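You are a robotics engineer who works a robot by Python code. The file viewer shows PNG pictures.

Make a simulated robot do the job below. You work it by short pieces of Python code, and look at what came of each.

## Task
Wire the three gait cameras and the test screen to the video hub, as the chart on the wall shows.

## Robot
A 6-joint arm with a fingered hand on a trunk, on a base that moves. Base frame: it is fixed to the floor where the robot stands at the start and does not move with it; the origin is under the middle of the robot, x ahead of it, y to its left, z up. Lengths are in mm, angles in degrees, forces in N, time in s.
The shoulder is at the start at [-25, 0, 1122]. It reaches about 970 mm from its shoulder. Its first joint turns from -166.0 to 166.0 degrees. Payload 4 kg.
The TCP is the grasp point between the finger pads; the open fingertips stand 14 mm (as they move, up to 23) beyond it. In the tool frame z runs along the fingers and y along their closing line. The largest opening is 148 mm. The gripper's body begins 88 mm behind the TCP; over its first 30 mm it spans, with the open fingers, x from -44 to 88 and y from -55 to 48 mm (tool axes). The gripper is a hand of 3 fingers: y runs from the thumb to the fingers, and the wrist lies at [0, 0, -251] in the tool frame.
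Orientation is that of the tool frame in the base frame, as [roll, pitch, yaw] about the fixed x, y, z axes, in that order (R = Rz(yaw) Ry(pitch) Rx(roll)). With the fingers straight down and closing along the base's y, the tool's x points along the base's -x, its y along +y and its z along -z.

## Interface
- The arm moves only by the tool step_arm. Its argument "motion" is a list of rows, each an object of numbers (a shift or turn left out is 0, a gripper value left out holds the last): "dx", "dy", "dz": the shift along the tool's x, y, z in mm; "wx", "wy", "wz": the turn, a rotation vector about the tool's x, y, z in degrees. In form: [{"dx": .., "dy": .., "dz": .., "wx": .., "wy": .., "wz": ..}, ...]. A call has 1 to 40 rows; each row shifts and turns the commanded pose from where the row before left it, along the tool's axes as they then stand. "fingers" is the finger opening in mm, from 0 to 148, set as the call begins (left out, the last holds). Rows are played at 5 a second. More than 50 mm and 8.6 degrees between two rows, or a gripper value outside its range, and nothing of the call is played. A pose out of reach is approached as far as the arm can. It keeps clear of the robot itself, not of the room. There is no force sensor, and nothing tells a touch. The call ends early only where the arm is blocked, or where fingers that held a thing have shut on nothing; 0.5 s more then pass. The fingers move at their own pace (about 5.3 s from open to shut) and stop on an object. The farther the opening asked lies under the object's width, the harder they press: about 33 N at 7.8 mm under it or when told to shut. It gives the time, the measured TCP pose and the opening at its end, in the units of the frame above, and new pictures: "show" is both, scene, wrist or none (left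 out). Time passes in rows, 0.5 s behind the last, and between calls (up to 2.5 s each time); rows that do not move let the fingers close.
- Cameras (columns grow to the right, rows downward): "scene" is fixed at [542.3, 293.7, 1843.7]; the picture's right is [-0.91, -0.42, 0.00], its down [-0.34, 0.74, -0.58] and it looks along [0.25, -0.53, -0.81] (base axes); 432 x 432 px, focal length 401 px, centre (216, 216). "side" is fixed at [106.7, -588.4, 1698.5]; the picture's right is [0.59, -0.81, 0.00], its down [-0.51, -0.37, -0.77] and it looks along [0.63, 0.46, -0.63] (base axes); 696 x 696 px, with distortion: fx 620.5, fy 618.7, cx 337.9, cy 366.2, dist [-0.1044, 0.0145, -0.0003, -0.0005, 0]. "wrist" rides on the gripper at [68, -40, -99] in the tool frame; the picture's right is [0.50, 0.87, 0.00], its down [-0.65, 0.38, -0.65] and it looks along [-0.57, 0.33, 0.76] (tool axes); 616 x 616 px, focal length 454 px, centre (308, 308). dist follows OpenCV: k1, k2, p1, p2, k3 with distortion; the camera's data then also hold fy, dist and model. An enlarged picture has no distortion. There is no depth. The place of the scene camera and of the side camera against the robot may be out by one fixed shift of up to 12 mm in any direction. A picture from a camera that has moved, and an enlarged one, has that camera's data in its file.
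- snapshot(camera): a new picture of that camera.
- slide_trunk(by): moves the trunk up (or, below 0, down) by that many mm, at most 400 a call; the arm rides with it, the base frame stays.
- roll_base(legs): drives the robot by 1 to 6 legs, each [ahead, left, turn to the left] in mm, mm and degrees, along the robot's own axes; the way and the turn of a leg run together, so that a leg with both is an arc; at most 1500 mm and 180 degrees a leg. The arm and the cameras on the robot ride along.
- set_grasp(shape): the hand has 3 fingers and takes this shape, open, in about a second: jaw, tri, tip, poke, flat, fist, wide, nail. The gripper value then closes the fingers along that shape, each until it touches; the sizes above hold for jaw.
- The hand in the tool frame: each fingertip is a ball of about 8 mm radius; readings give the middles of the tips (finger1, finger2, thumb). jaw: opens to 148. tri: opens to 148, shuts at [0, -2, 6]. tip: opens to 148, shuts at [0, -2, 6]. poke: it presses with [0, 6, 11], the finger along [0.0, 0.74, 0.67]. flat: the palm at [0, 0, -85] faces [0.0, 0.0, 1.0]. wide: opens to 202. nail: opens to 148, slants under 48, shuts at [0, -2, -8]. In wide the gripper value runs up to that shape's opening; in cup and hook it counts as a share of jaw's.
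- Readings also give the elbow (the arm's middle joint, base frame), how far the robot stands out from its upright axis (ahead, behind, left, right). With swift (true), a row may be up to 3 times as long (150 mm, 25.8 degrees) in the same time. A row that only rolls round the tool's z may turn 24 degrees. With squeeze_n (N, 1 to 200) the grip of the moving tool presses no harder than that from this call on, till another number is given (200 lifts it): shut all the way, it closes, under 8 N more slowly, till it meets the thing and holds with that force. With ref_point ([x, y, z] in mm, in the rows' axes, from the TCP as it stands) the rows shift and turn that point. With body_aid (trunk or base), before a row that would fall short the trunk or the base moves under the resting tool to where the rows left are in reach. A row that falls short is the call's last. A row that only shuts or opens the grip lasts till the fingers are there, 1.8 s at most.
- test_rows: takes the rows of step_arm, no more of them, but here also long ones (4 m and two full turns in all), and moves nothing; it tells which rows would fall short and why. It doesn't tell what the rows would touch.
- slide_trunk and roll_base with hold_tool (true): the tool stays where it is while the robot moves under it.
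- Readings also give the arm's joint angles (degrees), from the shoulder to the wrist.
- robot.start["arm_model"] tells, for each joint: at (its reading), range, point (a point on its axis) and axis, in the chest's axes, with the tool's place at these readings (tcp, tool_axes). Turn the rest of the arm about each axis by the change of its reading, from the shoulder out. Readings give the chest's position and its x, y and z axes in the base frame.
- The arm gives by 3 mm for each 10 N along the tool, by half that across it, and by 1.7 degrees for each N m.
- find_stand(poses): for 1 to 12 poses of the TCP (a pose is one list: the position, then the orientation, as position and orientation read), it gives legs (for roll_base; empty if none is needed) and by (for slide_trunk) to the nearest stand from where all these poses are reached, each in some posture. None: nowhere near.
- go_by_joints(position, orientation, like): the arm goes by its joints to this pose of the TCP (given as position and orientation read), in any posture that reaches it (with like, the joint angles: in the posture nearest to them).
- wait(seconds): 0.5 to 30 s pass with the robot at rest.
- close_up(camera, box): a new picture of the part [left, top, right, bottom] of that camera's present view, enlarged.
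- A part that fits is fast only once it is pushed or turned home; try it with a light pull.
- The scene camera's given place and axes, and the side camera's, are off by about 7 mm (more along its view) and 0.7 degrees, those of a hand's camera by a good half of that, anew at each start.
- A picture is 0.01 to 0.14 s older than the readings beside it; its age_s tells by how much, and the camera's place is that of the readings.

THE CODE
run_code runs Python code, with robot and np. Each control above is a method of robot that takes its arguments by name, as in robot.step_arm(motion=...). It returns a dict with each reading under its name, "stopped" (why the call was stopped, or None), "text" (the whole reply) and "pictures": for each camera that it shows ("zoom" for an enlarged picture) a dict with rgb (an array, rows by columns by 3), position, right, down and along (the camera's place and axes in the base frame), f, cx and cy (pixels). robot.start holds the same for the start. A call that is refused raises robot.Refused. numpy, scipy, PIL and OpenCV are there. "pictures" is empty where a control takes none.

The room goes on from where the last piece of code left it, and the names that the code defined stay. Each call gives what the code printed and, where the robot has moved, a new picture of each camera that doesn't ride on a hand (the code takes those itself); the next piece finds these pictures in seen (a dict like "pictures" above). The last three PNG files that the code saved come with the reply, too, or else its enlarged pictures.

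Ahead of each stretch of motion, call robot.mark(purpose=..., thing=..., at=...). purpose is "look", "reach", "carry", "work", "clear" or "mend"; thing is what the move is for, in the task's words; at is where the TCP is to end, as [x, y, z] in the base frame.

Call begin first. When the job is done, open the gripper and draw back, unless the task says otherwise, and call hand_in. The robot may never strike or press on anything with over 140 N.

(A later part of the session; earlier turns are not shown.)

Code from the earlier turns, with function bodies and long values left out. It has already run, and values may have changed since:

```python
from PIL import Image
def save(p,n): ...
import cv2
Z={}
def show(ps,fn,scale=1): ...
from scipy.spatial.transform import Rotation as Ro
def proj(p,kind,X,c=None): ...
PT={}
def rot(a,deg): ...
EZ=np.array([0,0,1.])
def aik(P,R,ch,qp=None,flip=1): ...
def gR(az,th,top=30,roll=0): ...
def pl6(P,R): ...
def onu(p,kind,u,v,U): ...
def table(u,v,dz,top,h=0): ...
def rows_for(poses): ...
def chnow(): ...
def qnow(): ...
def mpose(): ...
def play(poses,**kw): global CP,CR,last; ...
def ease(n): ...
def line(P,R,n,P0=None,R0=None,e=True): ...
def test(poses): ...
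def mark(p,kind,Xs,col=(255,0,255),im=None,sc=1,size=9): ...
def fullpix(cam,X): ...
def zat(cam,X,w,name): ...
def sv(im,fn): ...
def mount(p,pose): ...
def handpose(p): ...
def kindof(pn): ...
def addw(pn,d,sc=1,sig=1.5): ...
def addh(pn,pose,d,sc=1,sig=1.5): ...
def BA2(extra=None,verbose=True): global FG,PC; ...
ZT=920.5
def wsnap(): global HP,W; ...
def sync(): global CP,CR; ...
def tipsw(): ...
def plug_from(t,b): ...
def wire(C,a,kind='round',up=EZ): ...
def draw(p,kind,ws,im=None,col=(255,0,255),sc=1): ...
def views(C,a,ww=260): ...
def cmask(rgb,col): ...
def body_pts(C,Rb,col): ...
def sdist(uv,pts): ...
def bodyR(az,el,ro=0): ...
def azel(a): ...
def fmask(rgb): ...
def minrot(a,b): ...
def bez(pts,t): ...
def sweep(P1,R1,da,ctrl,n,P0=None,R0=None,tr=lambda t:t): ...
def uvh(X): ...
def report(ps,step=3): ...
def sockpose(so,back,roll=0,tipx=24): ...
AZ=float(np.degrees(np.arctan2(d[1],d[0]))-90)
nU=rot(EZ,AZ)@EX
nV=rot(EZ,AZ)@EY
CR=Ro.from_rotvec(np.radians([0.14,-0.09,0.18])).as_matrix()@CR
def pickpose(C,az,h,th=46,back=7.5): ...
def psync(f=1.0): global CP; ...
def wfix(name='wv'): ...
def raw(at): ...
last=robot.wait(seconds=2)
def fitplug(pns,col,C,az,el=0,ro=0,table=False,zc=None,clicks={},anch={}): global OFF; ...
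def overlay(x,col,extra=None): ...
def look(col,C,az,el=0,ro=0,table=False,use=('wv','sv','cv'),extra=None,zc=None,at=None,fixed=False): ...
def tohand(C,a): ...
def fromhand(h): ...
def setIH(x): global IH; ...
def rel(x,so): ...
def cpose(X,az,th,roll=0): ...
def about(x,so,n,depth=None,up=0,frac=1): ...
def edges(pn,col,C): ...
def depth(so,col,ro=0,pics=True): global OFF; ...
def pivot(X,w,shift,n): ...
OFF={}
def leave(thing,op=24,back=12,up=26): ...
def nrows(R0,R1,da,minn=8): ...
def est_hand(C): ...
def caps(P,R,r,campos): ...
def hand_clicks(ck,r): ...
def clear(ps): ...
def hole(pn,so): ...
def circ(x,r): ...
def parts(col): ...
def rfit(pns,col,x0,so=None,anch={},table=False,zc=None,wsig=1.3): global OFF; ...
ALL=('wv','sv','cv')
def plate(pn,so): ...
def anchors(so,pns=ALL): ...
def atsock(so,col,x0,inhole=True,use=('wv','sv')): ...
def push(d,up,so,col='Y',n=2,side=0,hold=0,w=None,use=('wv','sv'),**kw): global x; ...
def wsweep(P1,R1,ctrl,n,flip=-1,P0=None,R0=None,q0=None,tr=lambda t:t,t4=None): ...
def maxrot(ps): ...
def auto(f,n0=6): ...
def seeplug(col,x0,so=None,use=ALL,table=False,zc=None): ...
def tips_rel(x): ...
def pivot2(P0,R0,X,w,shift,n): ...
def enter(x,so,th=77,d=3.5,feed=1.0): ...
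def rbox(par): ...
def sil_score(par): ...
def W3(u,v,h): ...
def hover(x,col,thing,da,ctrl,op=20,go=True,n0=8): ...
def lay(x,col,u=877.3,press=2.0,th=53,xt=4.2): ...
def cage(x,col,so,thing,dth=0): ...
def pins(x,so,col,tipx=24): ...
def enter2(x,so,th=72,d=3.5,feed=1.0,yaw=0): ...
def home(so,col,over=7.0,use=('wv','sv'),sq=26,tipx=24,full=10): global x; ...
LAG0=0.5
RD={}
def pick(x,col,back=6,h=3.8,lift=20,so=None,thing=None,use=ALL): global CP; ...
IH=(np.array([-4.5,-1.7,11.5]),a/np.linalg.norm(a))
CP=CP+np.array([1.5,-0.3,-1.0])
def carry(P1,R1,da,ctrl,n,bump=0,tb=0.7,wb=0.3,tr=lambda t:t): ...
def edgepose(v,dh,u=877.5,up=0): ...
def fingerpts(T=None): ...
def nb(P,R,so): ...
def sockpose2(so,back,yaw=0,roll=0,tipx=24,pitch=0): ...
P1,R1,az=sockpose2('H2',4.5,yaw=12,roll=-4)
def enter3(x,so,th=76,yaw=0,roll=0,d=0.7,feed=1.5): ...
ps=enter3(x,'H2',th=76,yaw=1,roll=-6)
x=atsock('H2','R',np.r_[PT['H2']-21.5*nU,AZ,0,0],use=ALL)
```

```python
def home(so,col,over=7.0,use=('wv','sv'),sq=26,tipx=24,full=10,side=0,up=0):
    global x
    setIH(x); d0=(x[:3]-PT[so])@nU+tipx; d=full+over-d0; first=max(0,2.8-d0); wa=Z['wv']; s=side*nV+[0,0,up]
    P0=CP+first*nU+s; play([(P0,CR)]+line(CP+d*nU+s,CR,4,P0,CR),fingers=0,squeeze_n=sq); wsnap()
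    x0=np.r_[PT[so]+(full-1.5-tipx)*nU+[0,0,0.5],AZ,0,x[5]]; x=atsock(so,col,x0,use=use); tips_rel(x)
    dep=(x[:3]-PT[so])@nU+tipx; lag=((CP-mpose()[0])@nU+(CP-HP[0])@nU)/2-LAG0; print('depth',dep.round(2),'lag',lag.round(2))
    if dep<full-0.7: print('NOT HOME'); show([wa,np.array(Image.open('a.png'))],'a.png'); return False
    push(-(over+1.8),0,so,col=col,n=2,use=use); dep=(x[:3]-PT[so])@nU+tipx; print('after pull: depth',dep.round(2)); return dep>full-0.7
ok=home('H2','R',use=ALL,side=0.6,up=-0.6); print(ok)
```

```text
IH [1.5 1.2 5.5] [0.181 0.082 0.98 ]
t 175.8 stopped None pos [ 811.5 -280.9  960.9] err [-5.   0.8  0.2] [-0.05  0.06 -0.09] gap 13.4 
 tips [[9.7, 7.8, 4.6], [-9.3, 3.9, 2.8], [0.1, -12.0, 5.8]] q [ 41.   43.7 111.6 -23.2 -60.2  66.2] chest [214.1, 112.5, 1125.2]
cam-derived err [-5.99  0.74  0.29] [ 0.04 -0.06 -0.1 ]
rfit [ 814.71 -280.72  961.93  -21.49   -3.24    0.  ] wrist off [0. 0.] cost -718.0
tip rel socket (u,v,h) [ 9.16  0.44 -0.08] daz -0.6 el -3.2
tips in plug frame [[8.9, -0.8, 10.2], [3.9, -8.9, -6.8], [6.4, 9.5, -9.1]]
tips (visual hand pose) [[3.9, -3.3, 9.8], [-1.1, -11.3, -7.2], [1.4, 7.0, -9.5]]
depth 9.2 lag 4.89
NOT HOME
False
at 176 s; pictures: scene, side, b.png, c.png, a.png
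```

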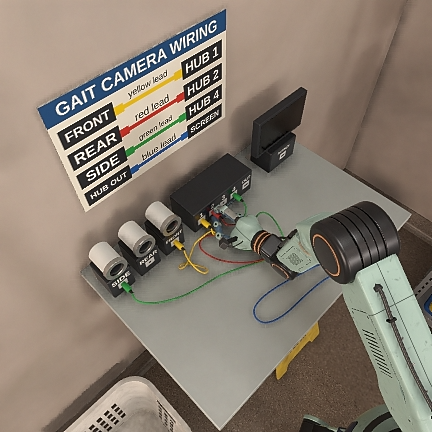

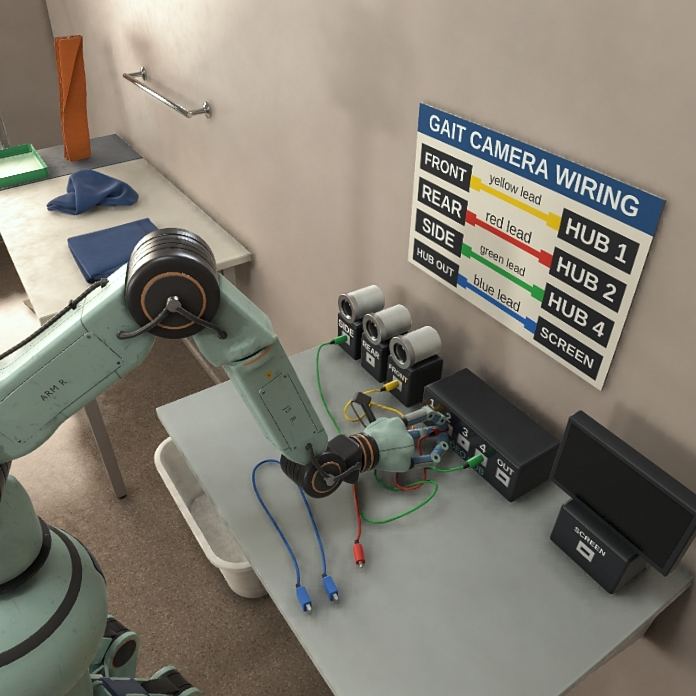

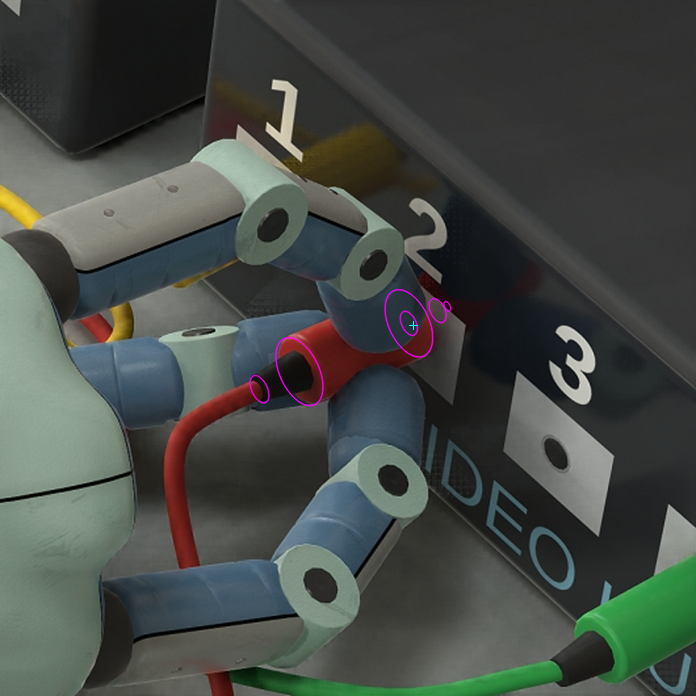

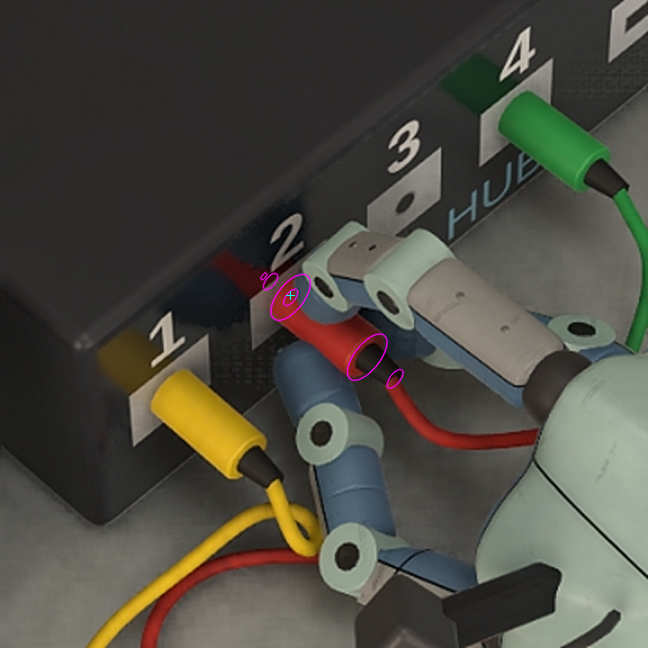

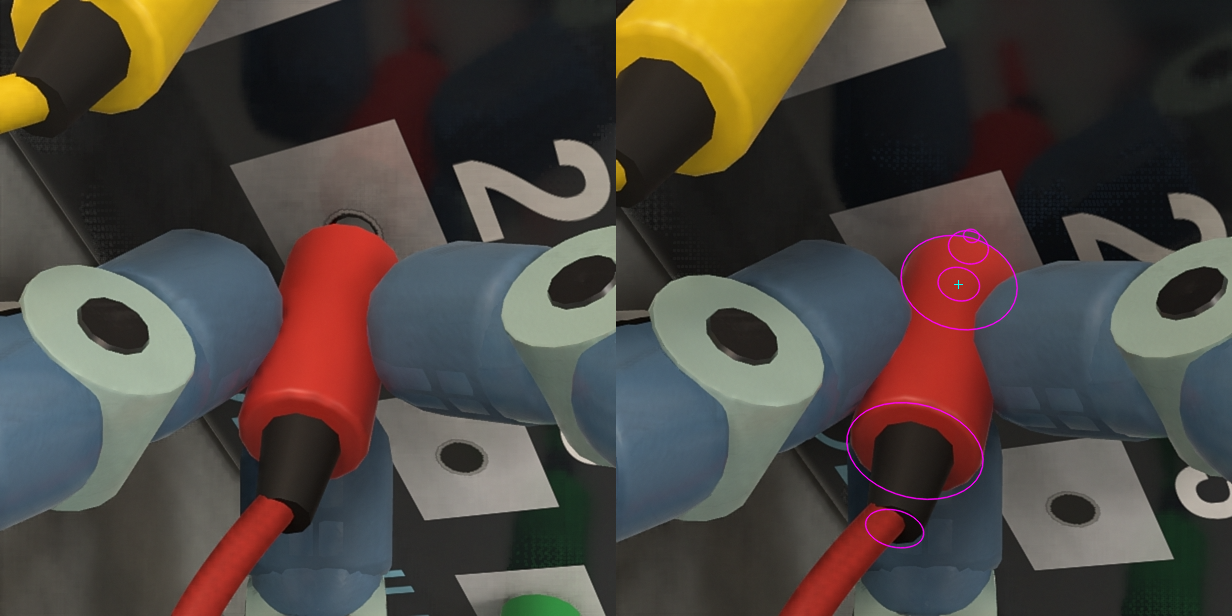

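```python
def cmpseat(sos,cams=('side','scene'),fn='a.png',hl=14,w=(34,26)):
    rows=[]
    for cam,ww in zip(cams,w):
        ims=[]
        for so in sos:
            p=zat(cam,PT[so]-20*nU,116 if cam=='side' else 72,'t1'); c=proj(p,cam,PT[so]-20*nU)[0]; W_=int(ww*6); l,t=(c-W_/2).astype(int); s=480/W_
            q=dict(p); q['rgb']=np.clip(cv2.resize(p['rgb'][t:t+W_,l:l+W_],(480,480),interpolation=cv2.INTER_CUBIC)*1.4,0,255).astype(np.uint8); q['f']=p['f']*s; q['cx']=(p['cx']-l)*s; q['cy']=(p['cy']-t)*s
            ws=wireB(PT[so]-BL*nU,bodyR(AZ,0,90)) if so in('OUT','SCR') else wire(PT[so]-14*nU,nU)[:3]
            ims.append(draw(q,cam,ws))
        rows.append(np.hstack(ims))
    sv(np.vstack(rows),fn)
cmpseat(['H1','H2','H4'])
```

```text
at 176 s; pictures: a.png
```

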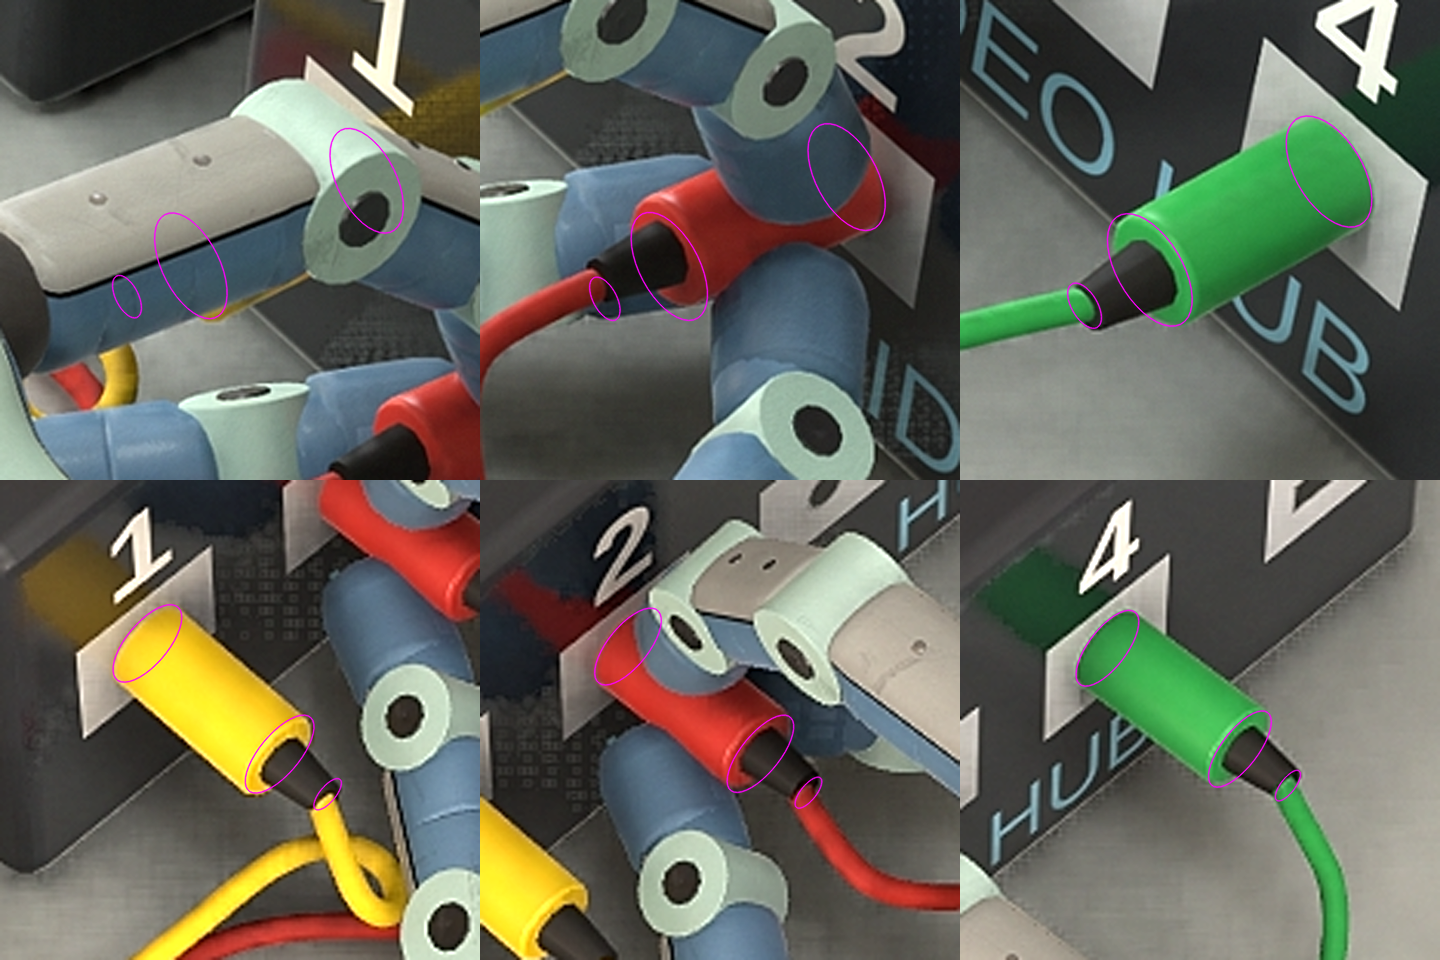

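```python
push(1.5,-2.0,'H2',col='R',side=-0.5,use=ALL); tips_rel(x); cmpseat(['H1','H2','H4'],fn='c.png')
```

```text
t 176.3 stopped None pos [ 811.7 -281.1  960.5] err [-6.   1.6  1.8] [-0.17 -0.08 -0.03] gap 13.5 
 tips [[8.9, 8.2, 2.7], [-9.3, 3.9, 2.8], [0.1, -12.0, 5.8]] q [ 41.   44.  111.3 -23.1 -60.4  66.1] chest [213.6, 114.4, 1126.3]
cam-derived err [-7.11  0.97  1.53] [-0.16 -0.16  0.02]
rfit [ 814.99 -280.91  961.67  -21.35   -2.51    0.  ] wrist off [0. 0.] cost -717.5
tip rel socket (u,v,h) [ 9.51  0.42 -0.04] daz -0.5 el -2.5
tips in plug frame [[8.3, -2.0, 8.4], [5.0, -9.3, -8.5], [7.6, 9.1, -10.9]]
commanded depth 18.5
tips (visual hand pose) [[2.7, -4.5, 9.4], [-0.6, -11.7, -7.5], [2.0, 6.7, -9.8]]
at 176 s; pictures: scene, side, b.png, a.png, c.png
```

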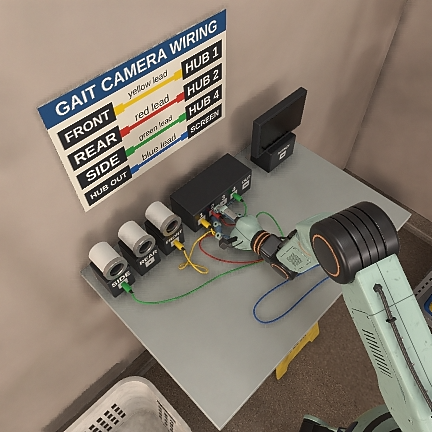

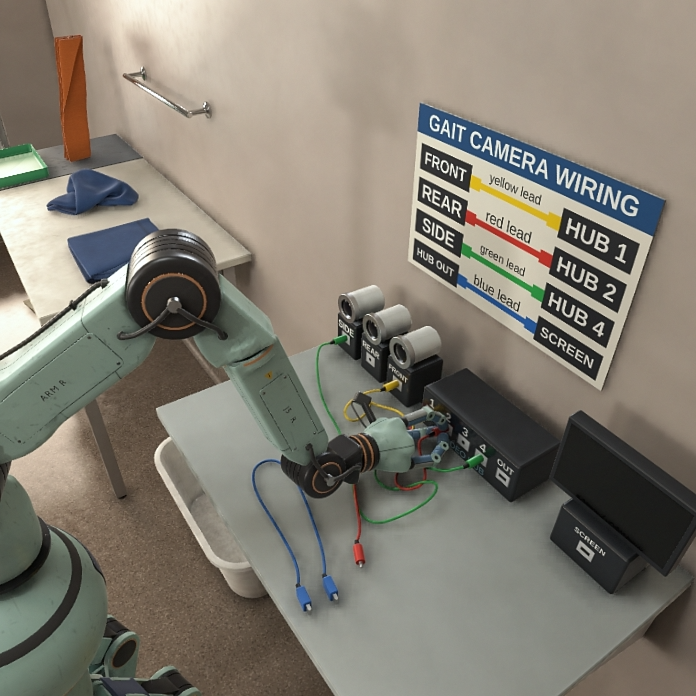

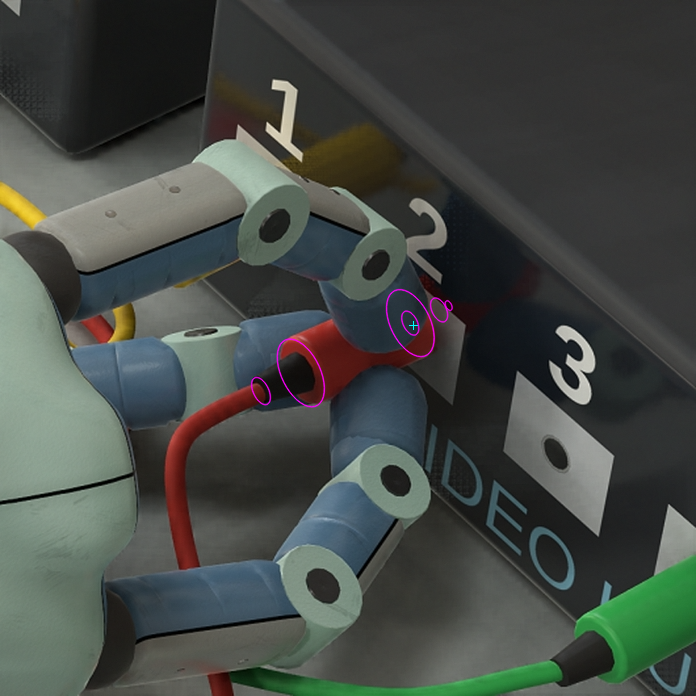

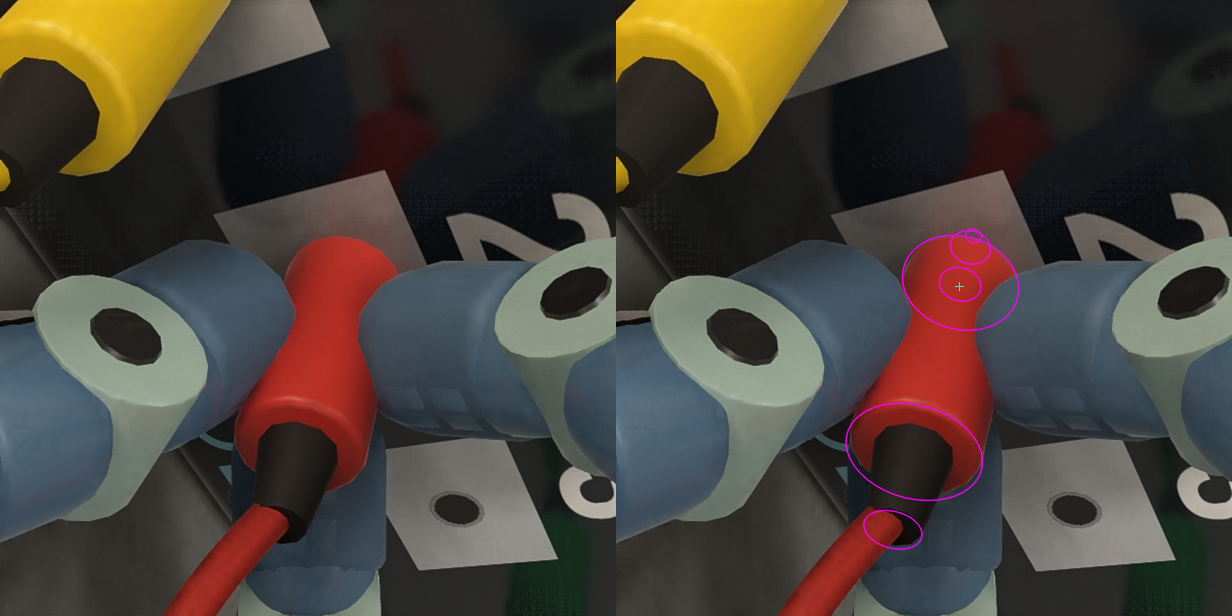

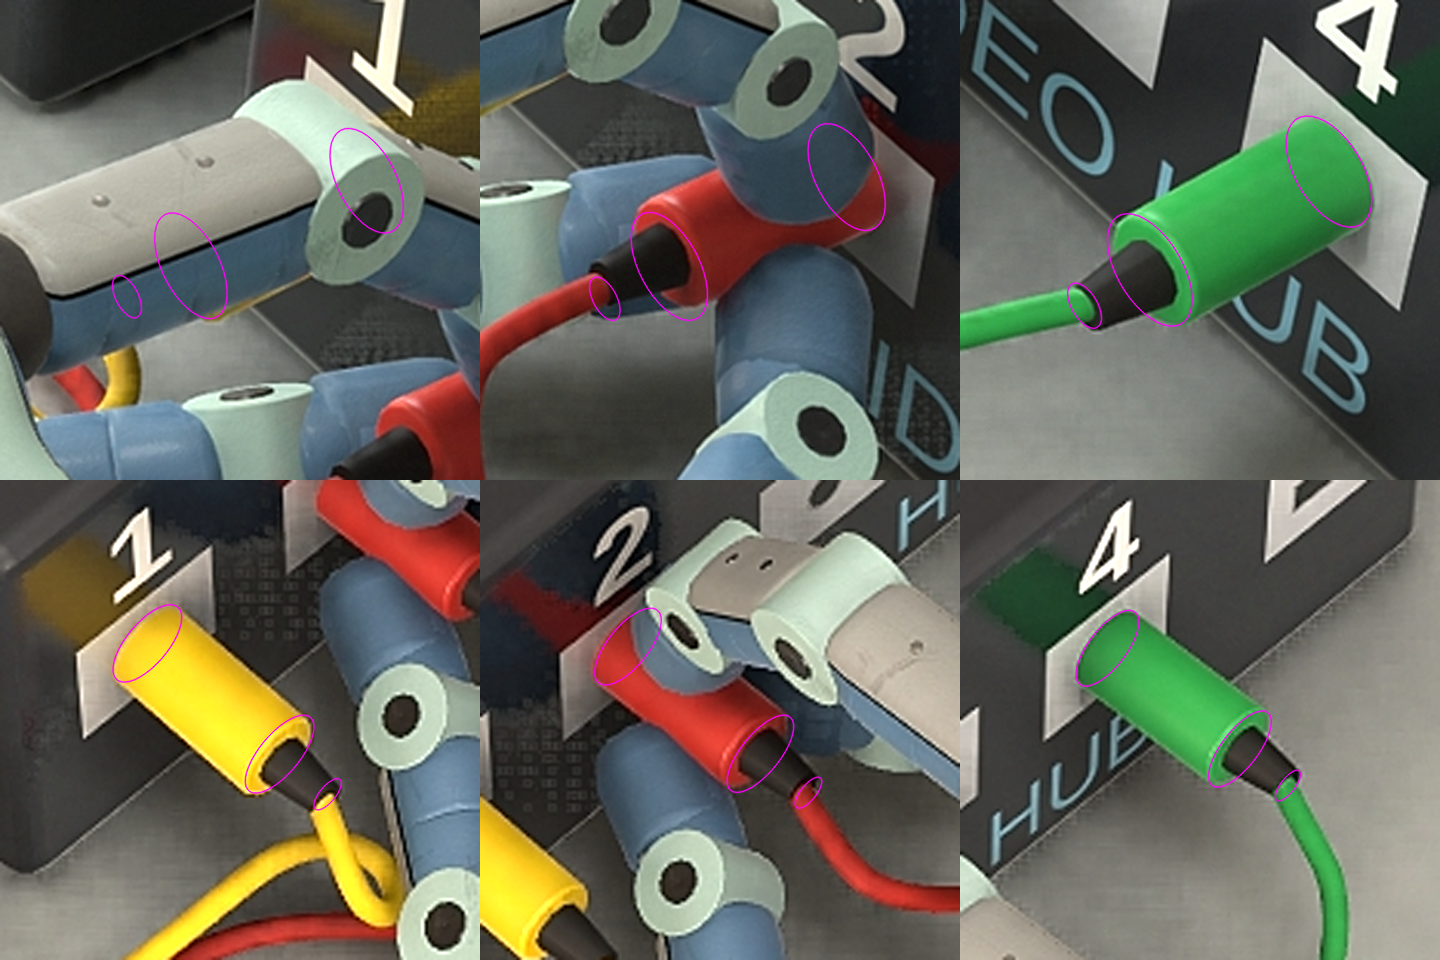

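```python
push(-10.3,1.0,'H2',col='R',use=ALL); tips_rel(x); cmpseat(['H1','H2','H4'],fn='c.png')
```

```text
t 177.0 stopped None pos [ 811.2 -280.5  961.4] err [ 3.1 -1.5  1.7] [-0.21 -0.13 -0.01] gap 13.8 
 tips [[10.0, 8.7, 3.8], [-9.3, 3.9, 2.8], [0.1, -12.0, 5.8]] q [ 41.2  43.7 112.1 -23.1 -61.   65.9] chest [215.9, 112.6, 1125.7]
cam-derived err [ 1.27 -2.33  0.25] [-0.12 -0.16 -0.06]
rfit [ 814.98 -280.99  961.51  -21.14   -1.98    0.  ] wrist off [0. 0.] cost -709.8
tip rel socket (u,v,h) [9.53 0.44 0.03] daz -0.3 el -2.0
tips in plug frame [[-0.6, -1.8, 10.1], [-5.5, -9.3, -7.7], [-2.8, 9.1, -10.1]]
commanded depth 8.2
tips (visual hand pose) [[1.3, -2.7, 11.3], [-3.6, -10.2, -6.5], [-0.9, 8.2, -8.9]]
at 177 s; pictures: scene, side, b.png, a.png, c.png
```

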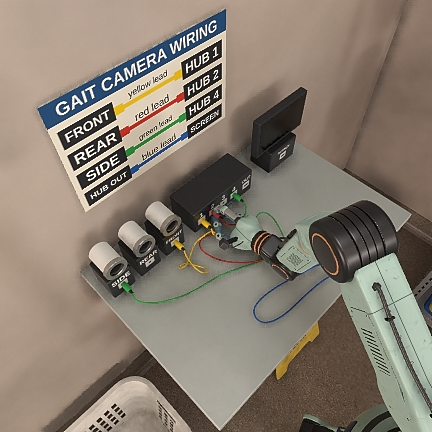

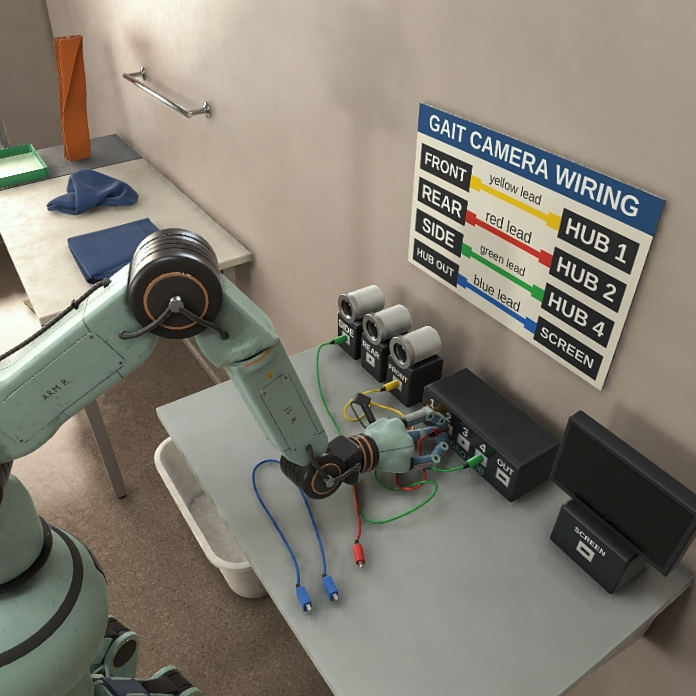

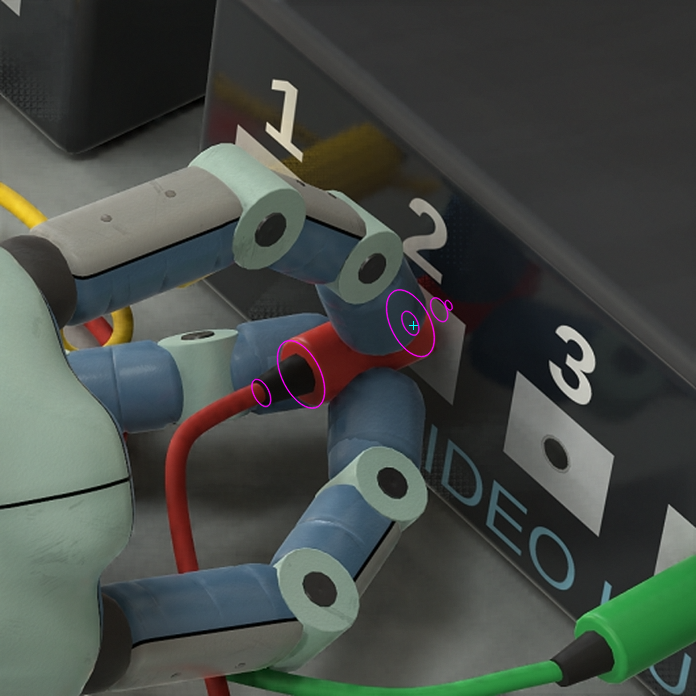

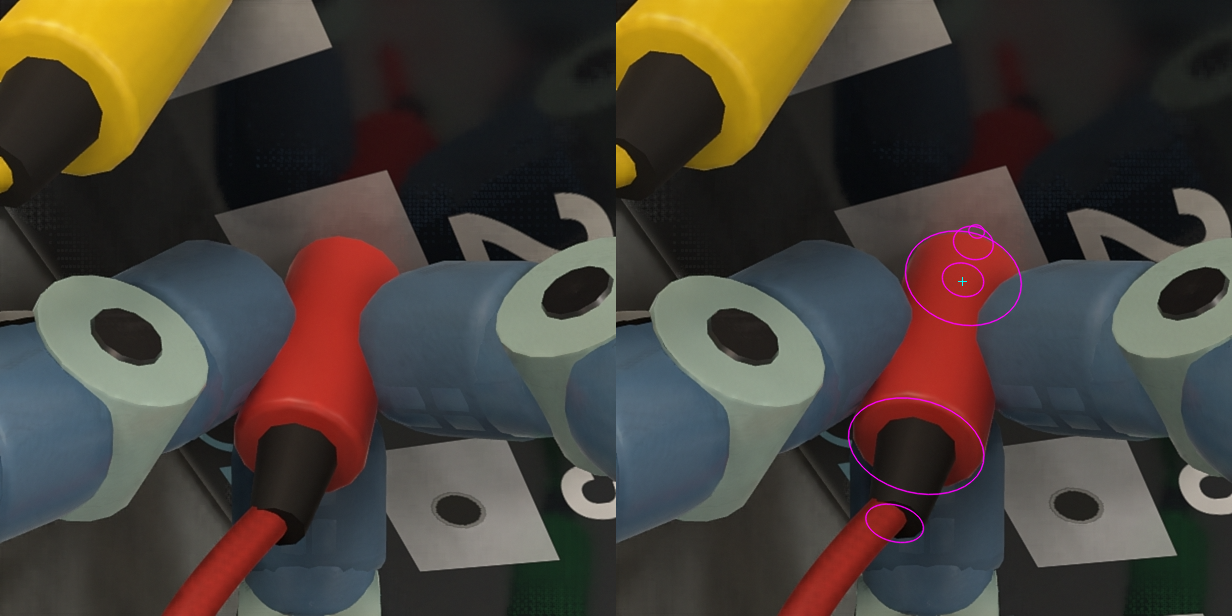

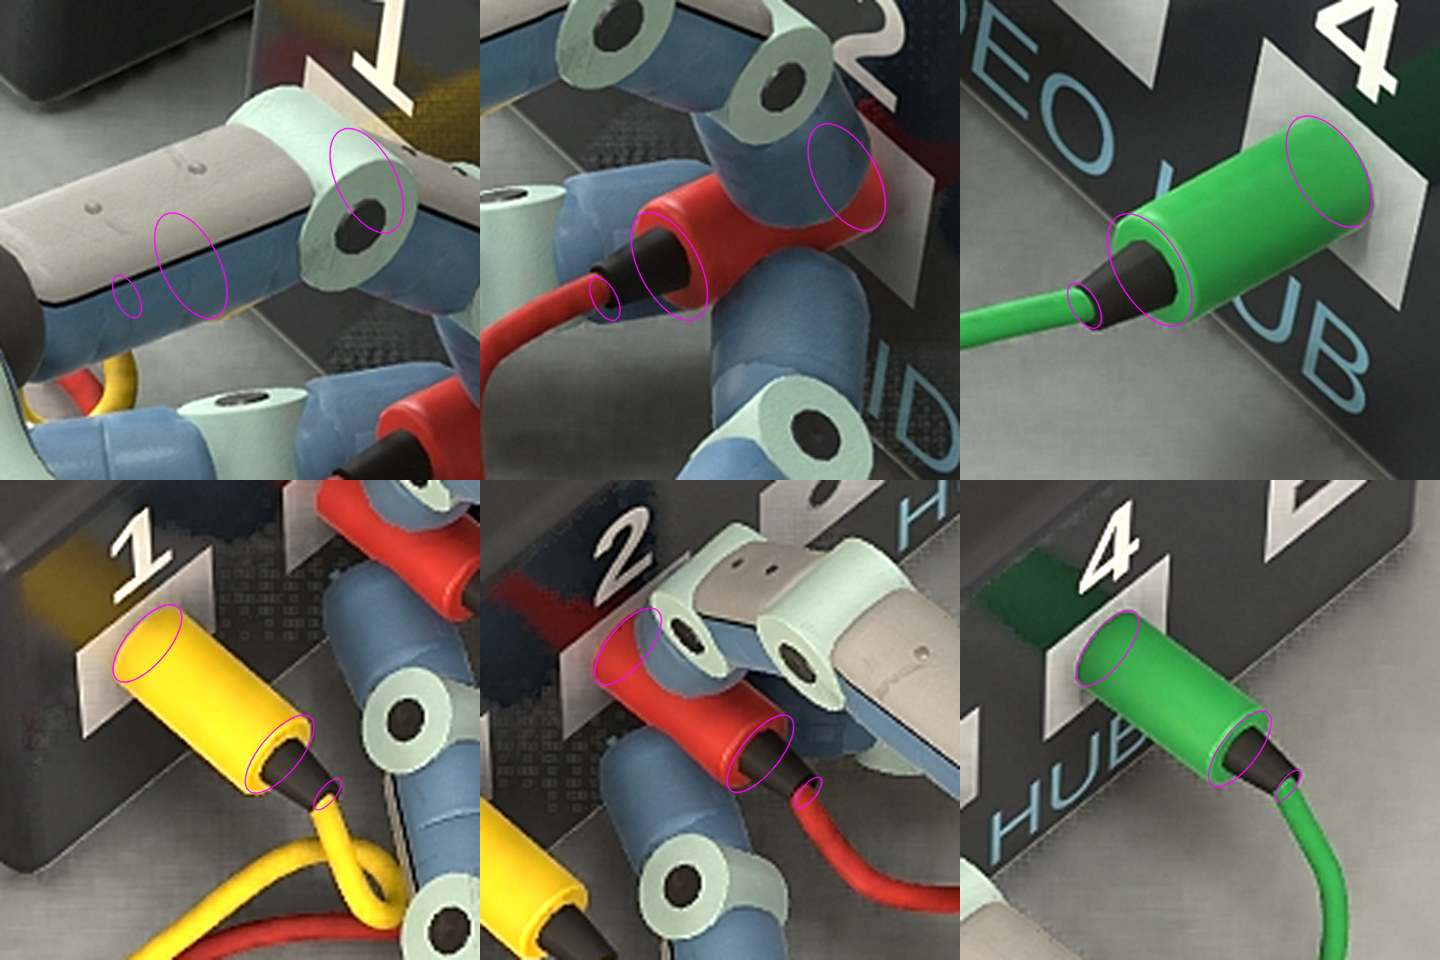

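```python
def leave(thing,op=24,back=12,up=26,side=0):
    P1=CP-back*nU+[0,0,up]+side*nV
    robot.mark(purpose='clear',thing=thing,at=[float(v) for v in P1])
    play([(CP,CR)]*2+line(P1,CR,3),fingers=op)
leave('red lead plug',op=24,back=15,up=30,side=-3)
cmpseat(['H1','H2','H4'],fn='c.png')
C=RD['R1'][:3]; raw(C); xg=rfit(('sv',),'R',RD['R1'],table=True); p=Z['sv']; sv(draw(p,'side',wire(xg[:3],bodyR(*xg[3:])[:,0])),'b.png')
wsnap(); save(W,'a.png')
```

```text
t 178.8 stopped None pos [ 793.  -278.4  989.6] err [ 0.  -2.  -0.1] [-0.01  0.11 -0.02] gap 24.3 
 tips [[18.2, 10.0, 5.3], [-17.9, 10.0, 5.5], [0.4, -20.1, 6.2]] q [ 42.5  38.6 116.1 -24.9 -59.9  67.1] chest [214.9, 114.1, 1125.1]
rfit [ 552.3  -296.47  927.5   223.49    0.04    0.  ] wrist off [0. 0.] cost -367.0
cam-derived err [-0.25 -1.34 -1.16] [-0.06  0.06 -0.18]
at 179 s; pictures: scene, side, c.png, b.png, a.png
```

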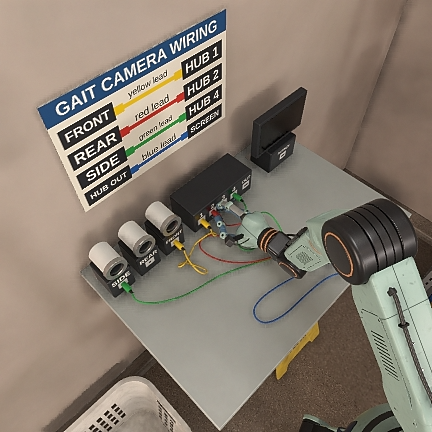

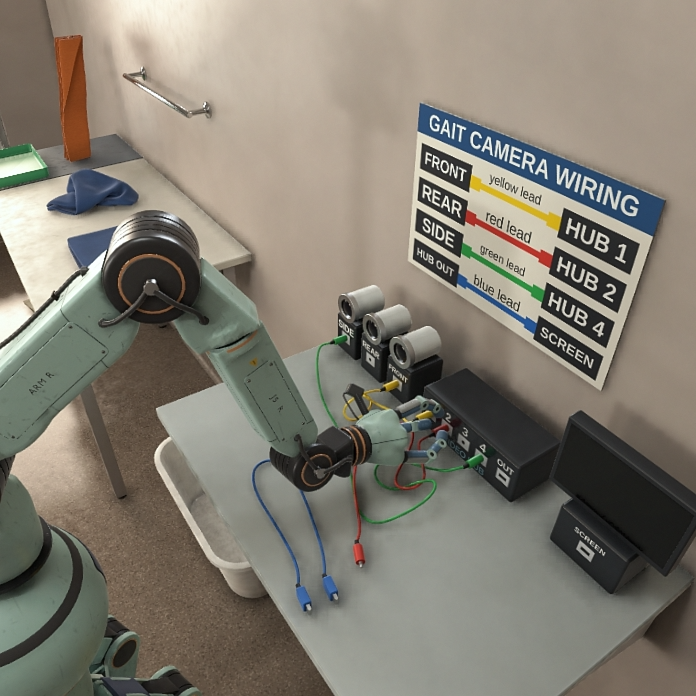

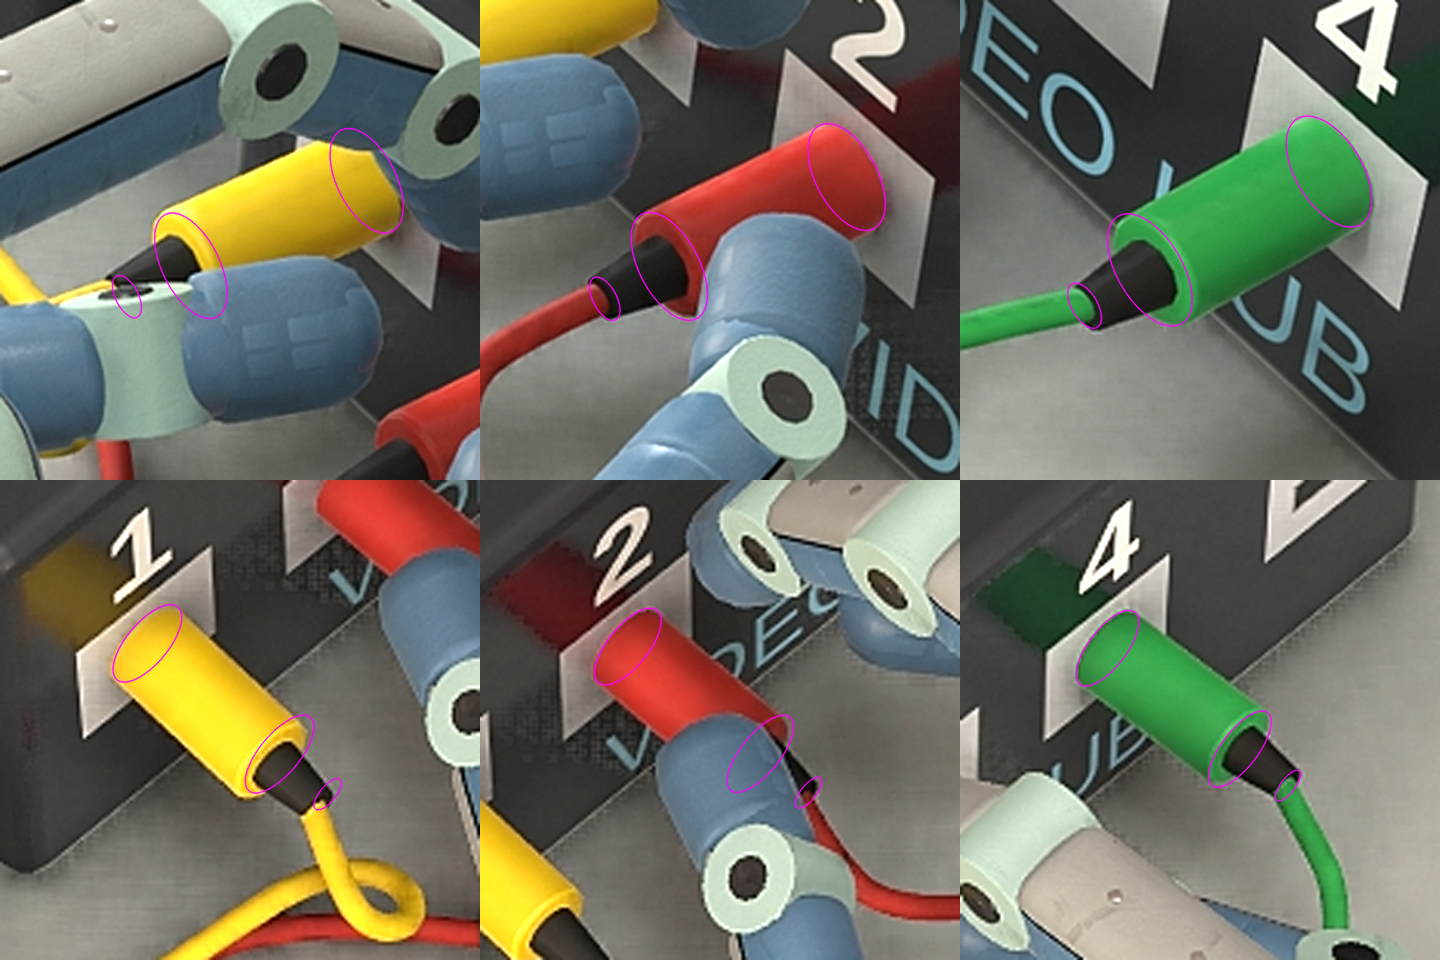

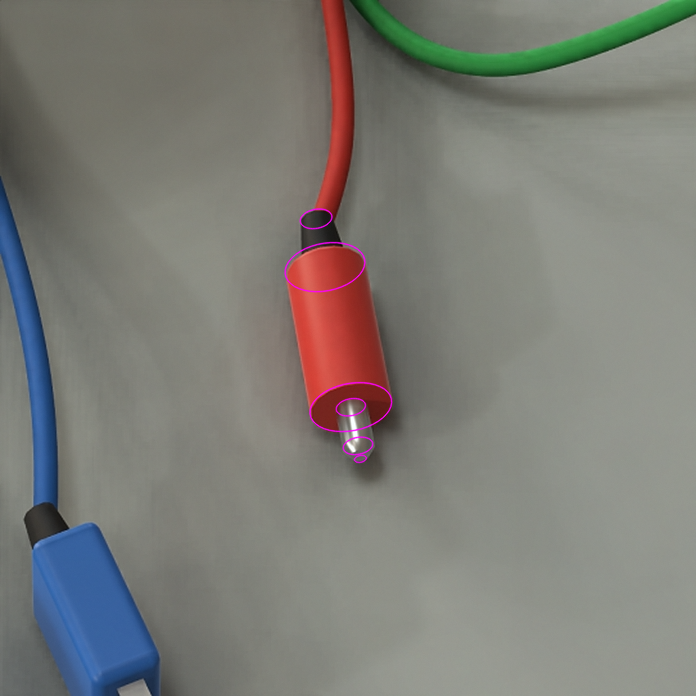

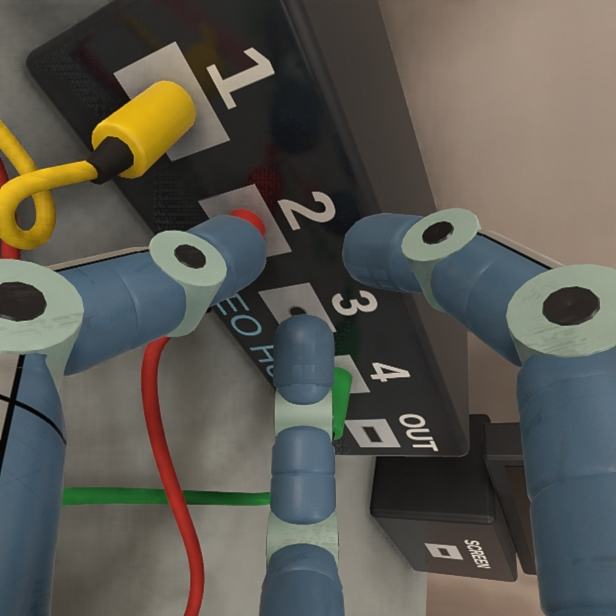

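```python
x=hover(xg,'R','red lead plug',xg[3]-360-AZ,lambda P1:[CP-60*nU+[0,0,55],P1+[0,0,70]+20*nV]); tips_rel(x)
def seat(so,col,use=('sv','cv')):
    global OFF
    keep=({k:Z[k] for k in ('wv','sv','cv')},OFF)
    zat('side',PT[so]-15*nU,80,'sv'); zat('scene',PT[so]-15*nU,60,'cv'); y=rfit(use,col,np.r_[PT[so]-15*nU,AZ,0,90 if col=='B' else 0],so=so,anch=anchors(so,use)); print(so,end=' '); rel(y,so)
    Z.update(keep[0]); OFF=keep[1]; return y
for so,col in (('H1','Y'),('H2','R'),('H4','G'),('FRONT','Y'),('SIDE','G')): seat(so,col)
```

```text
0 tcp [834.  24.  74.] wrist [592.  41. 138.] [ 41.  37. 118. -20. -58.  66.] 
3 tcp [804.  19.  90.] wrist [580.  98. 171.] [ 35.  29. 124.   5. -51.  57.] 
6 tcp [756.   3. 100.] wrist [580. 149. 203.] [ 28.  23. 126.  42. -45.  42.] 
9 tcp [700. -22.  97.] wrist [599. 171. 222.] [ 25.  22. 123.  79. -47.  25.] 
12 tcp [654. -48.  80.] wrist [634. 155. 227.] [ 26.  25. 116. 105. -52.  17.] 
15 tcp [630. -66.  56.] wrist [672. 120. 219.] [ 30.  30. 107. 123. -58.  15.] 
18 tcp [624. -75.  34.] wrist [702.  88. 209.] [ 33.  35.  99. 133. -62.  15.] 
max joint step 13.1 max row 20.5 8.0
clearance (39, 0, (31, 17, -10)) body (84, 0, (0, 0, -105))
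every row is in reach
fingertips at the last pose, as now bent (base frame): [[544.0, -306.0, 966.0], [547.0, -278.0, 944.0], [571.0, -304.0, 944.0]]
t 183.0 stopped None pos [ 557.8 -291.1  956.7] err [1.2 1.3 1.9] [-0.18 -0.11 -0.41] gap 19.3 
 tips [[16.0, 8.7, 6.2], [-14.9, 9.4, 5.8], [0.6, -17.5, 5.7]] q [ 32.7  35.3  99.1 133.2 -62.2  15.5] chest [215.2, 113.9, 1125.1]
cam-derived err [0.75 0.7  1.44] [-0.18 -0.13 -0.45]
rfit [ 552.29 -296.38  927.45  223.64    0.04    0.  ] wrist off [-0.7  0.1] cost -100.1
tips in plug frame [[11.3, 0.5, 36.1], [-7.4, -15.5, 17.4], [-7.4, 15.5, 17.5]]
tips (visual hand pose) [[10.9, 0.0, 37.7], [-7.8, -16.0, 19.0], [-7.8, 15.1, 19.0]]
rfit [ 830.22 -241.39  960.43  -23.41    2.08    0.  ] wrist off [0. 0.] cost -772.9
H1 tip rel socket (u,v,h) [ 9.51 -0.15  0.66] daz -2.5 el 2.1
rfit [ 815.05 -281.07  960.78  -21.92    0.8     0.  ] wrist off [0. 0.] cost -771.6
H2 tip rel socket (u,v,h) [9.64 0.06 0.45] daz -1.0 el 0.8
rfit [ 785.04 -359.93  960.91  -20.46    0.2     0.  ] wrist off [0. 0.] cost -753.5
H4 tip rel socket (u,v,h) [9.64 0.25 0.31] daz 0.4 el 0.2
rfit [ 864.9  -151.37  960.97  -21.33    0.01    0.  ] wrist off [0. 0.] cost -762.8
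FRONT tip rel socket (u,v,h) [9.82 0.17 0.26] daz -0.4 el 0.0
rfit [925.16   6.99 961.3  -20.44  -0.97   0.  ] wrist off [0. 0.] cost -457.5
SIDE tip rel socket (u,v,h) [9.58 0.19 0.19] daz 0.4 el -1.0
at 183 s; pictures: scene, side, a.png, b.png, c.png
```

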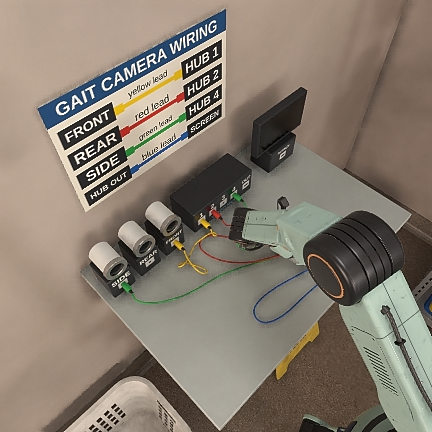

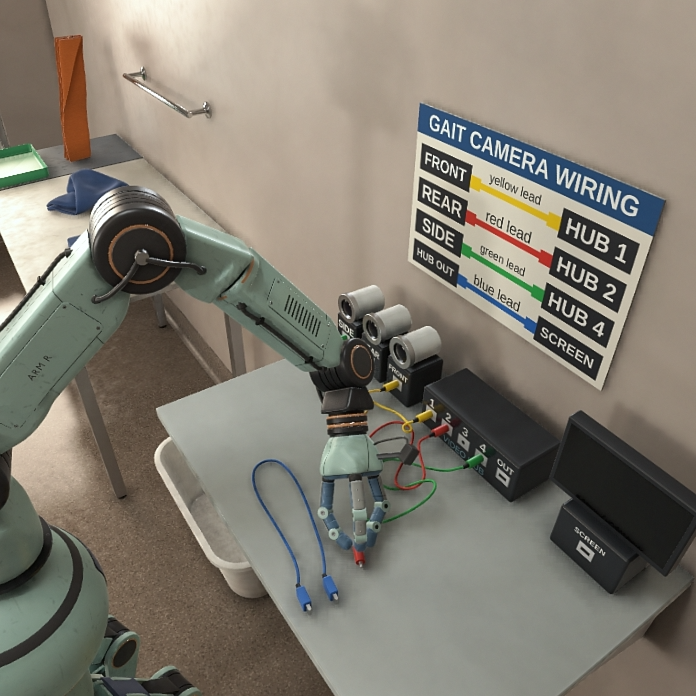

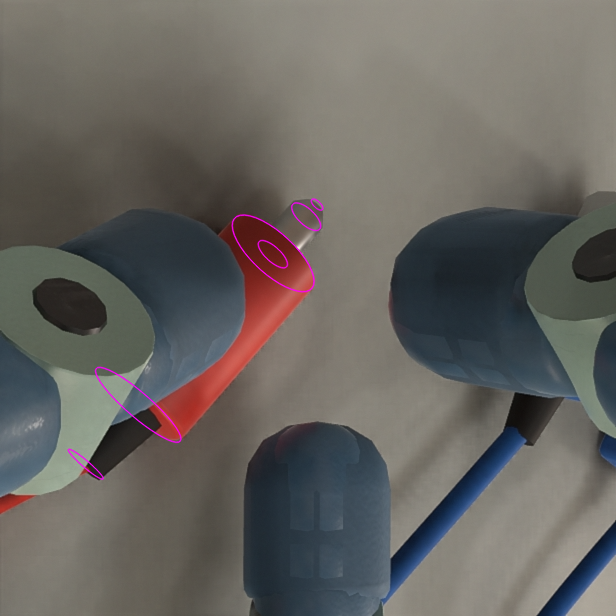

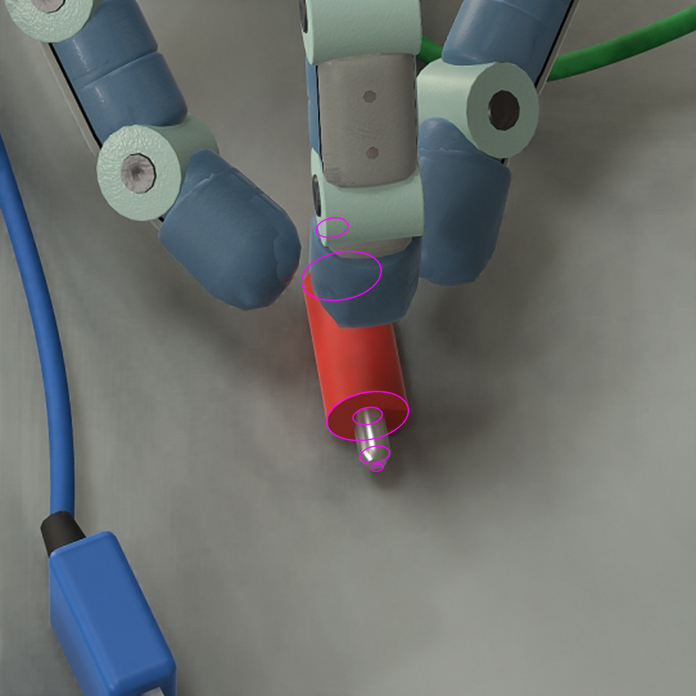

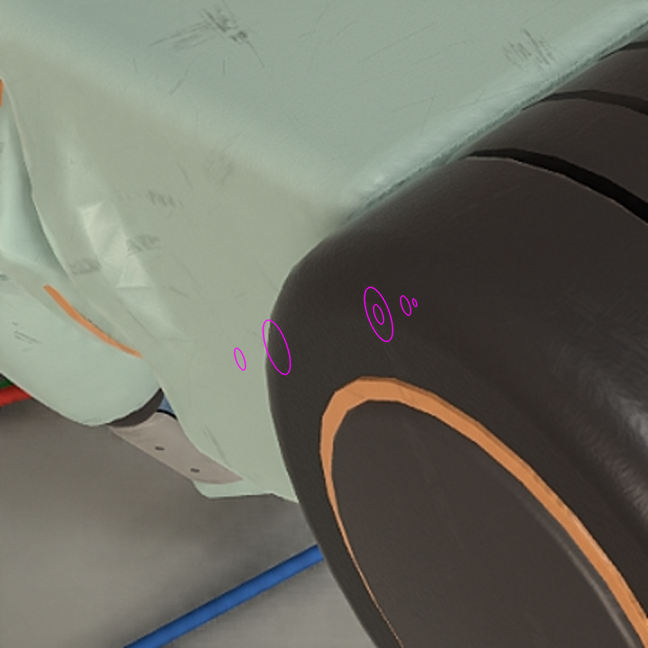

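```python
x=pick(x,'R',back=6.5,so='REAR',thing='red lead plug',use=('wv','sv'))
zat('side',[740,-220,ZT+3],220,'t1'); save(Z['t1'],'c.png')
```

```text
t 184.3 stopped None pos [ 559.2 -294.8  937.4] err [ 3.4 -1.8  2.8] [-0.4  -0.24 -0.44] gap 20.1 
 tips [[16.0, 8.7, 6.2], [-14.2, 10.0, 4.6], [-0.5, -14.7, 3.8]] q [ 32.6  37.5  98.9 132.1 -60.8  17.5] chest [214.9, 114.4, 1125.2]
t 185.1 stopped None pos [ 558.6 -294.4  935.5] err [ 2.8 -1.4  1.6] [-0.61 -0.3  -0.27] gap 16.8 
 tips [[8.6, 5.1, 2.4], [-11.9, 9.6, 5.3], [0.3, -12.1, 3.7]] q [ 32.6  37.6  99.  131.9 -60.6  17.7] chest [215.0, 114.5, 1125.1]
t 186.0 stopped None pos [ 556.5 -294.3  953. ] err [ 0.7 -1.3 -0.9] [-0.07 -0.05 -0.32] gap 15.1 
 tips [[11.0, 5.2, 3.7], [-13.4, 7.3, 5.7], [-1.1, -13.9, 5.0]] q [ 33.   35.7  99.1 133.  -61.7  15.3] chest [215.1, 114.0, 1125.1]
cam-derived err [ 1.05 -0.85  0.25] [ 0.12 -0.13 -0.49]
rfit [ 550.53 -297.03  941.25  223.12    1.82    0.  ] wrist off [-0.4  0.5] cost -364.3
tips in plug frame [[5.0, 1.8, 18.6], [-7.9, -12.3, 3.2], [-8.5, 12.2, 3.7]]
tips (visual hand pose) [[5.7, 3.0, 18.5], [-7.2, -11.2, 3.1], [-7.9, 13.3, 3.6]]
IH [-4.2 -1.6 13.5] [0.616 0.366 0.697]
at 186 s; pictures: scene, side, b.png, a.png, c.png
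```

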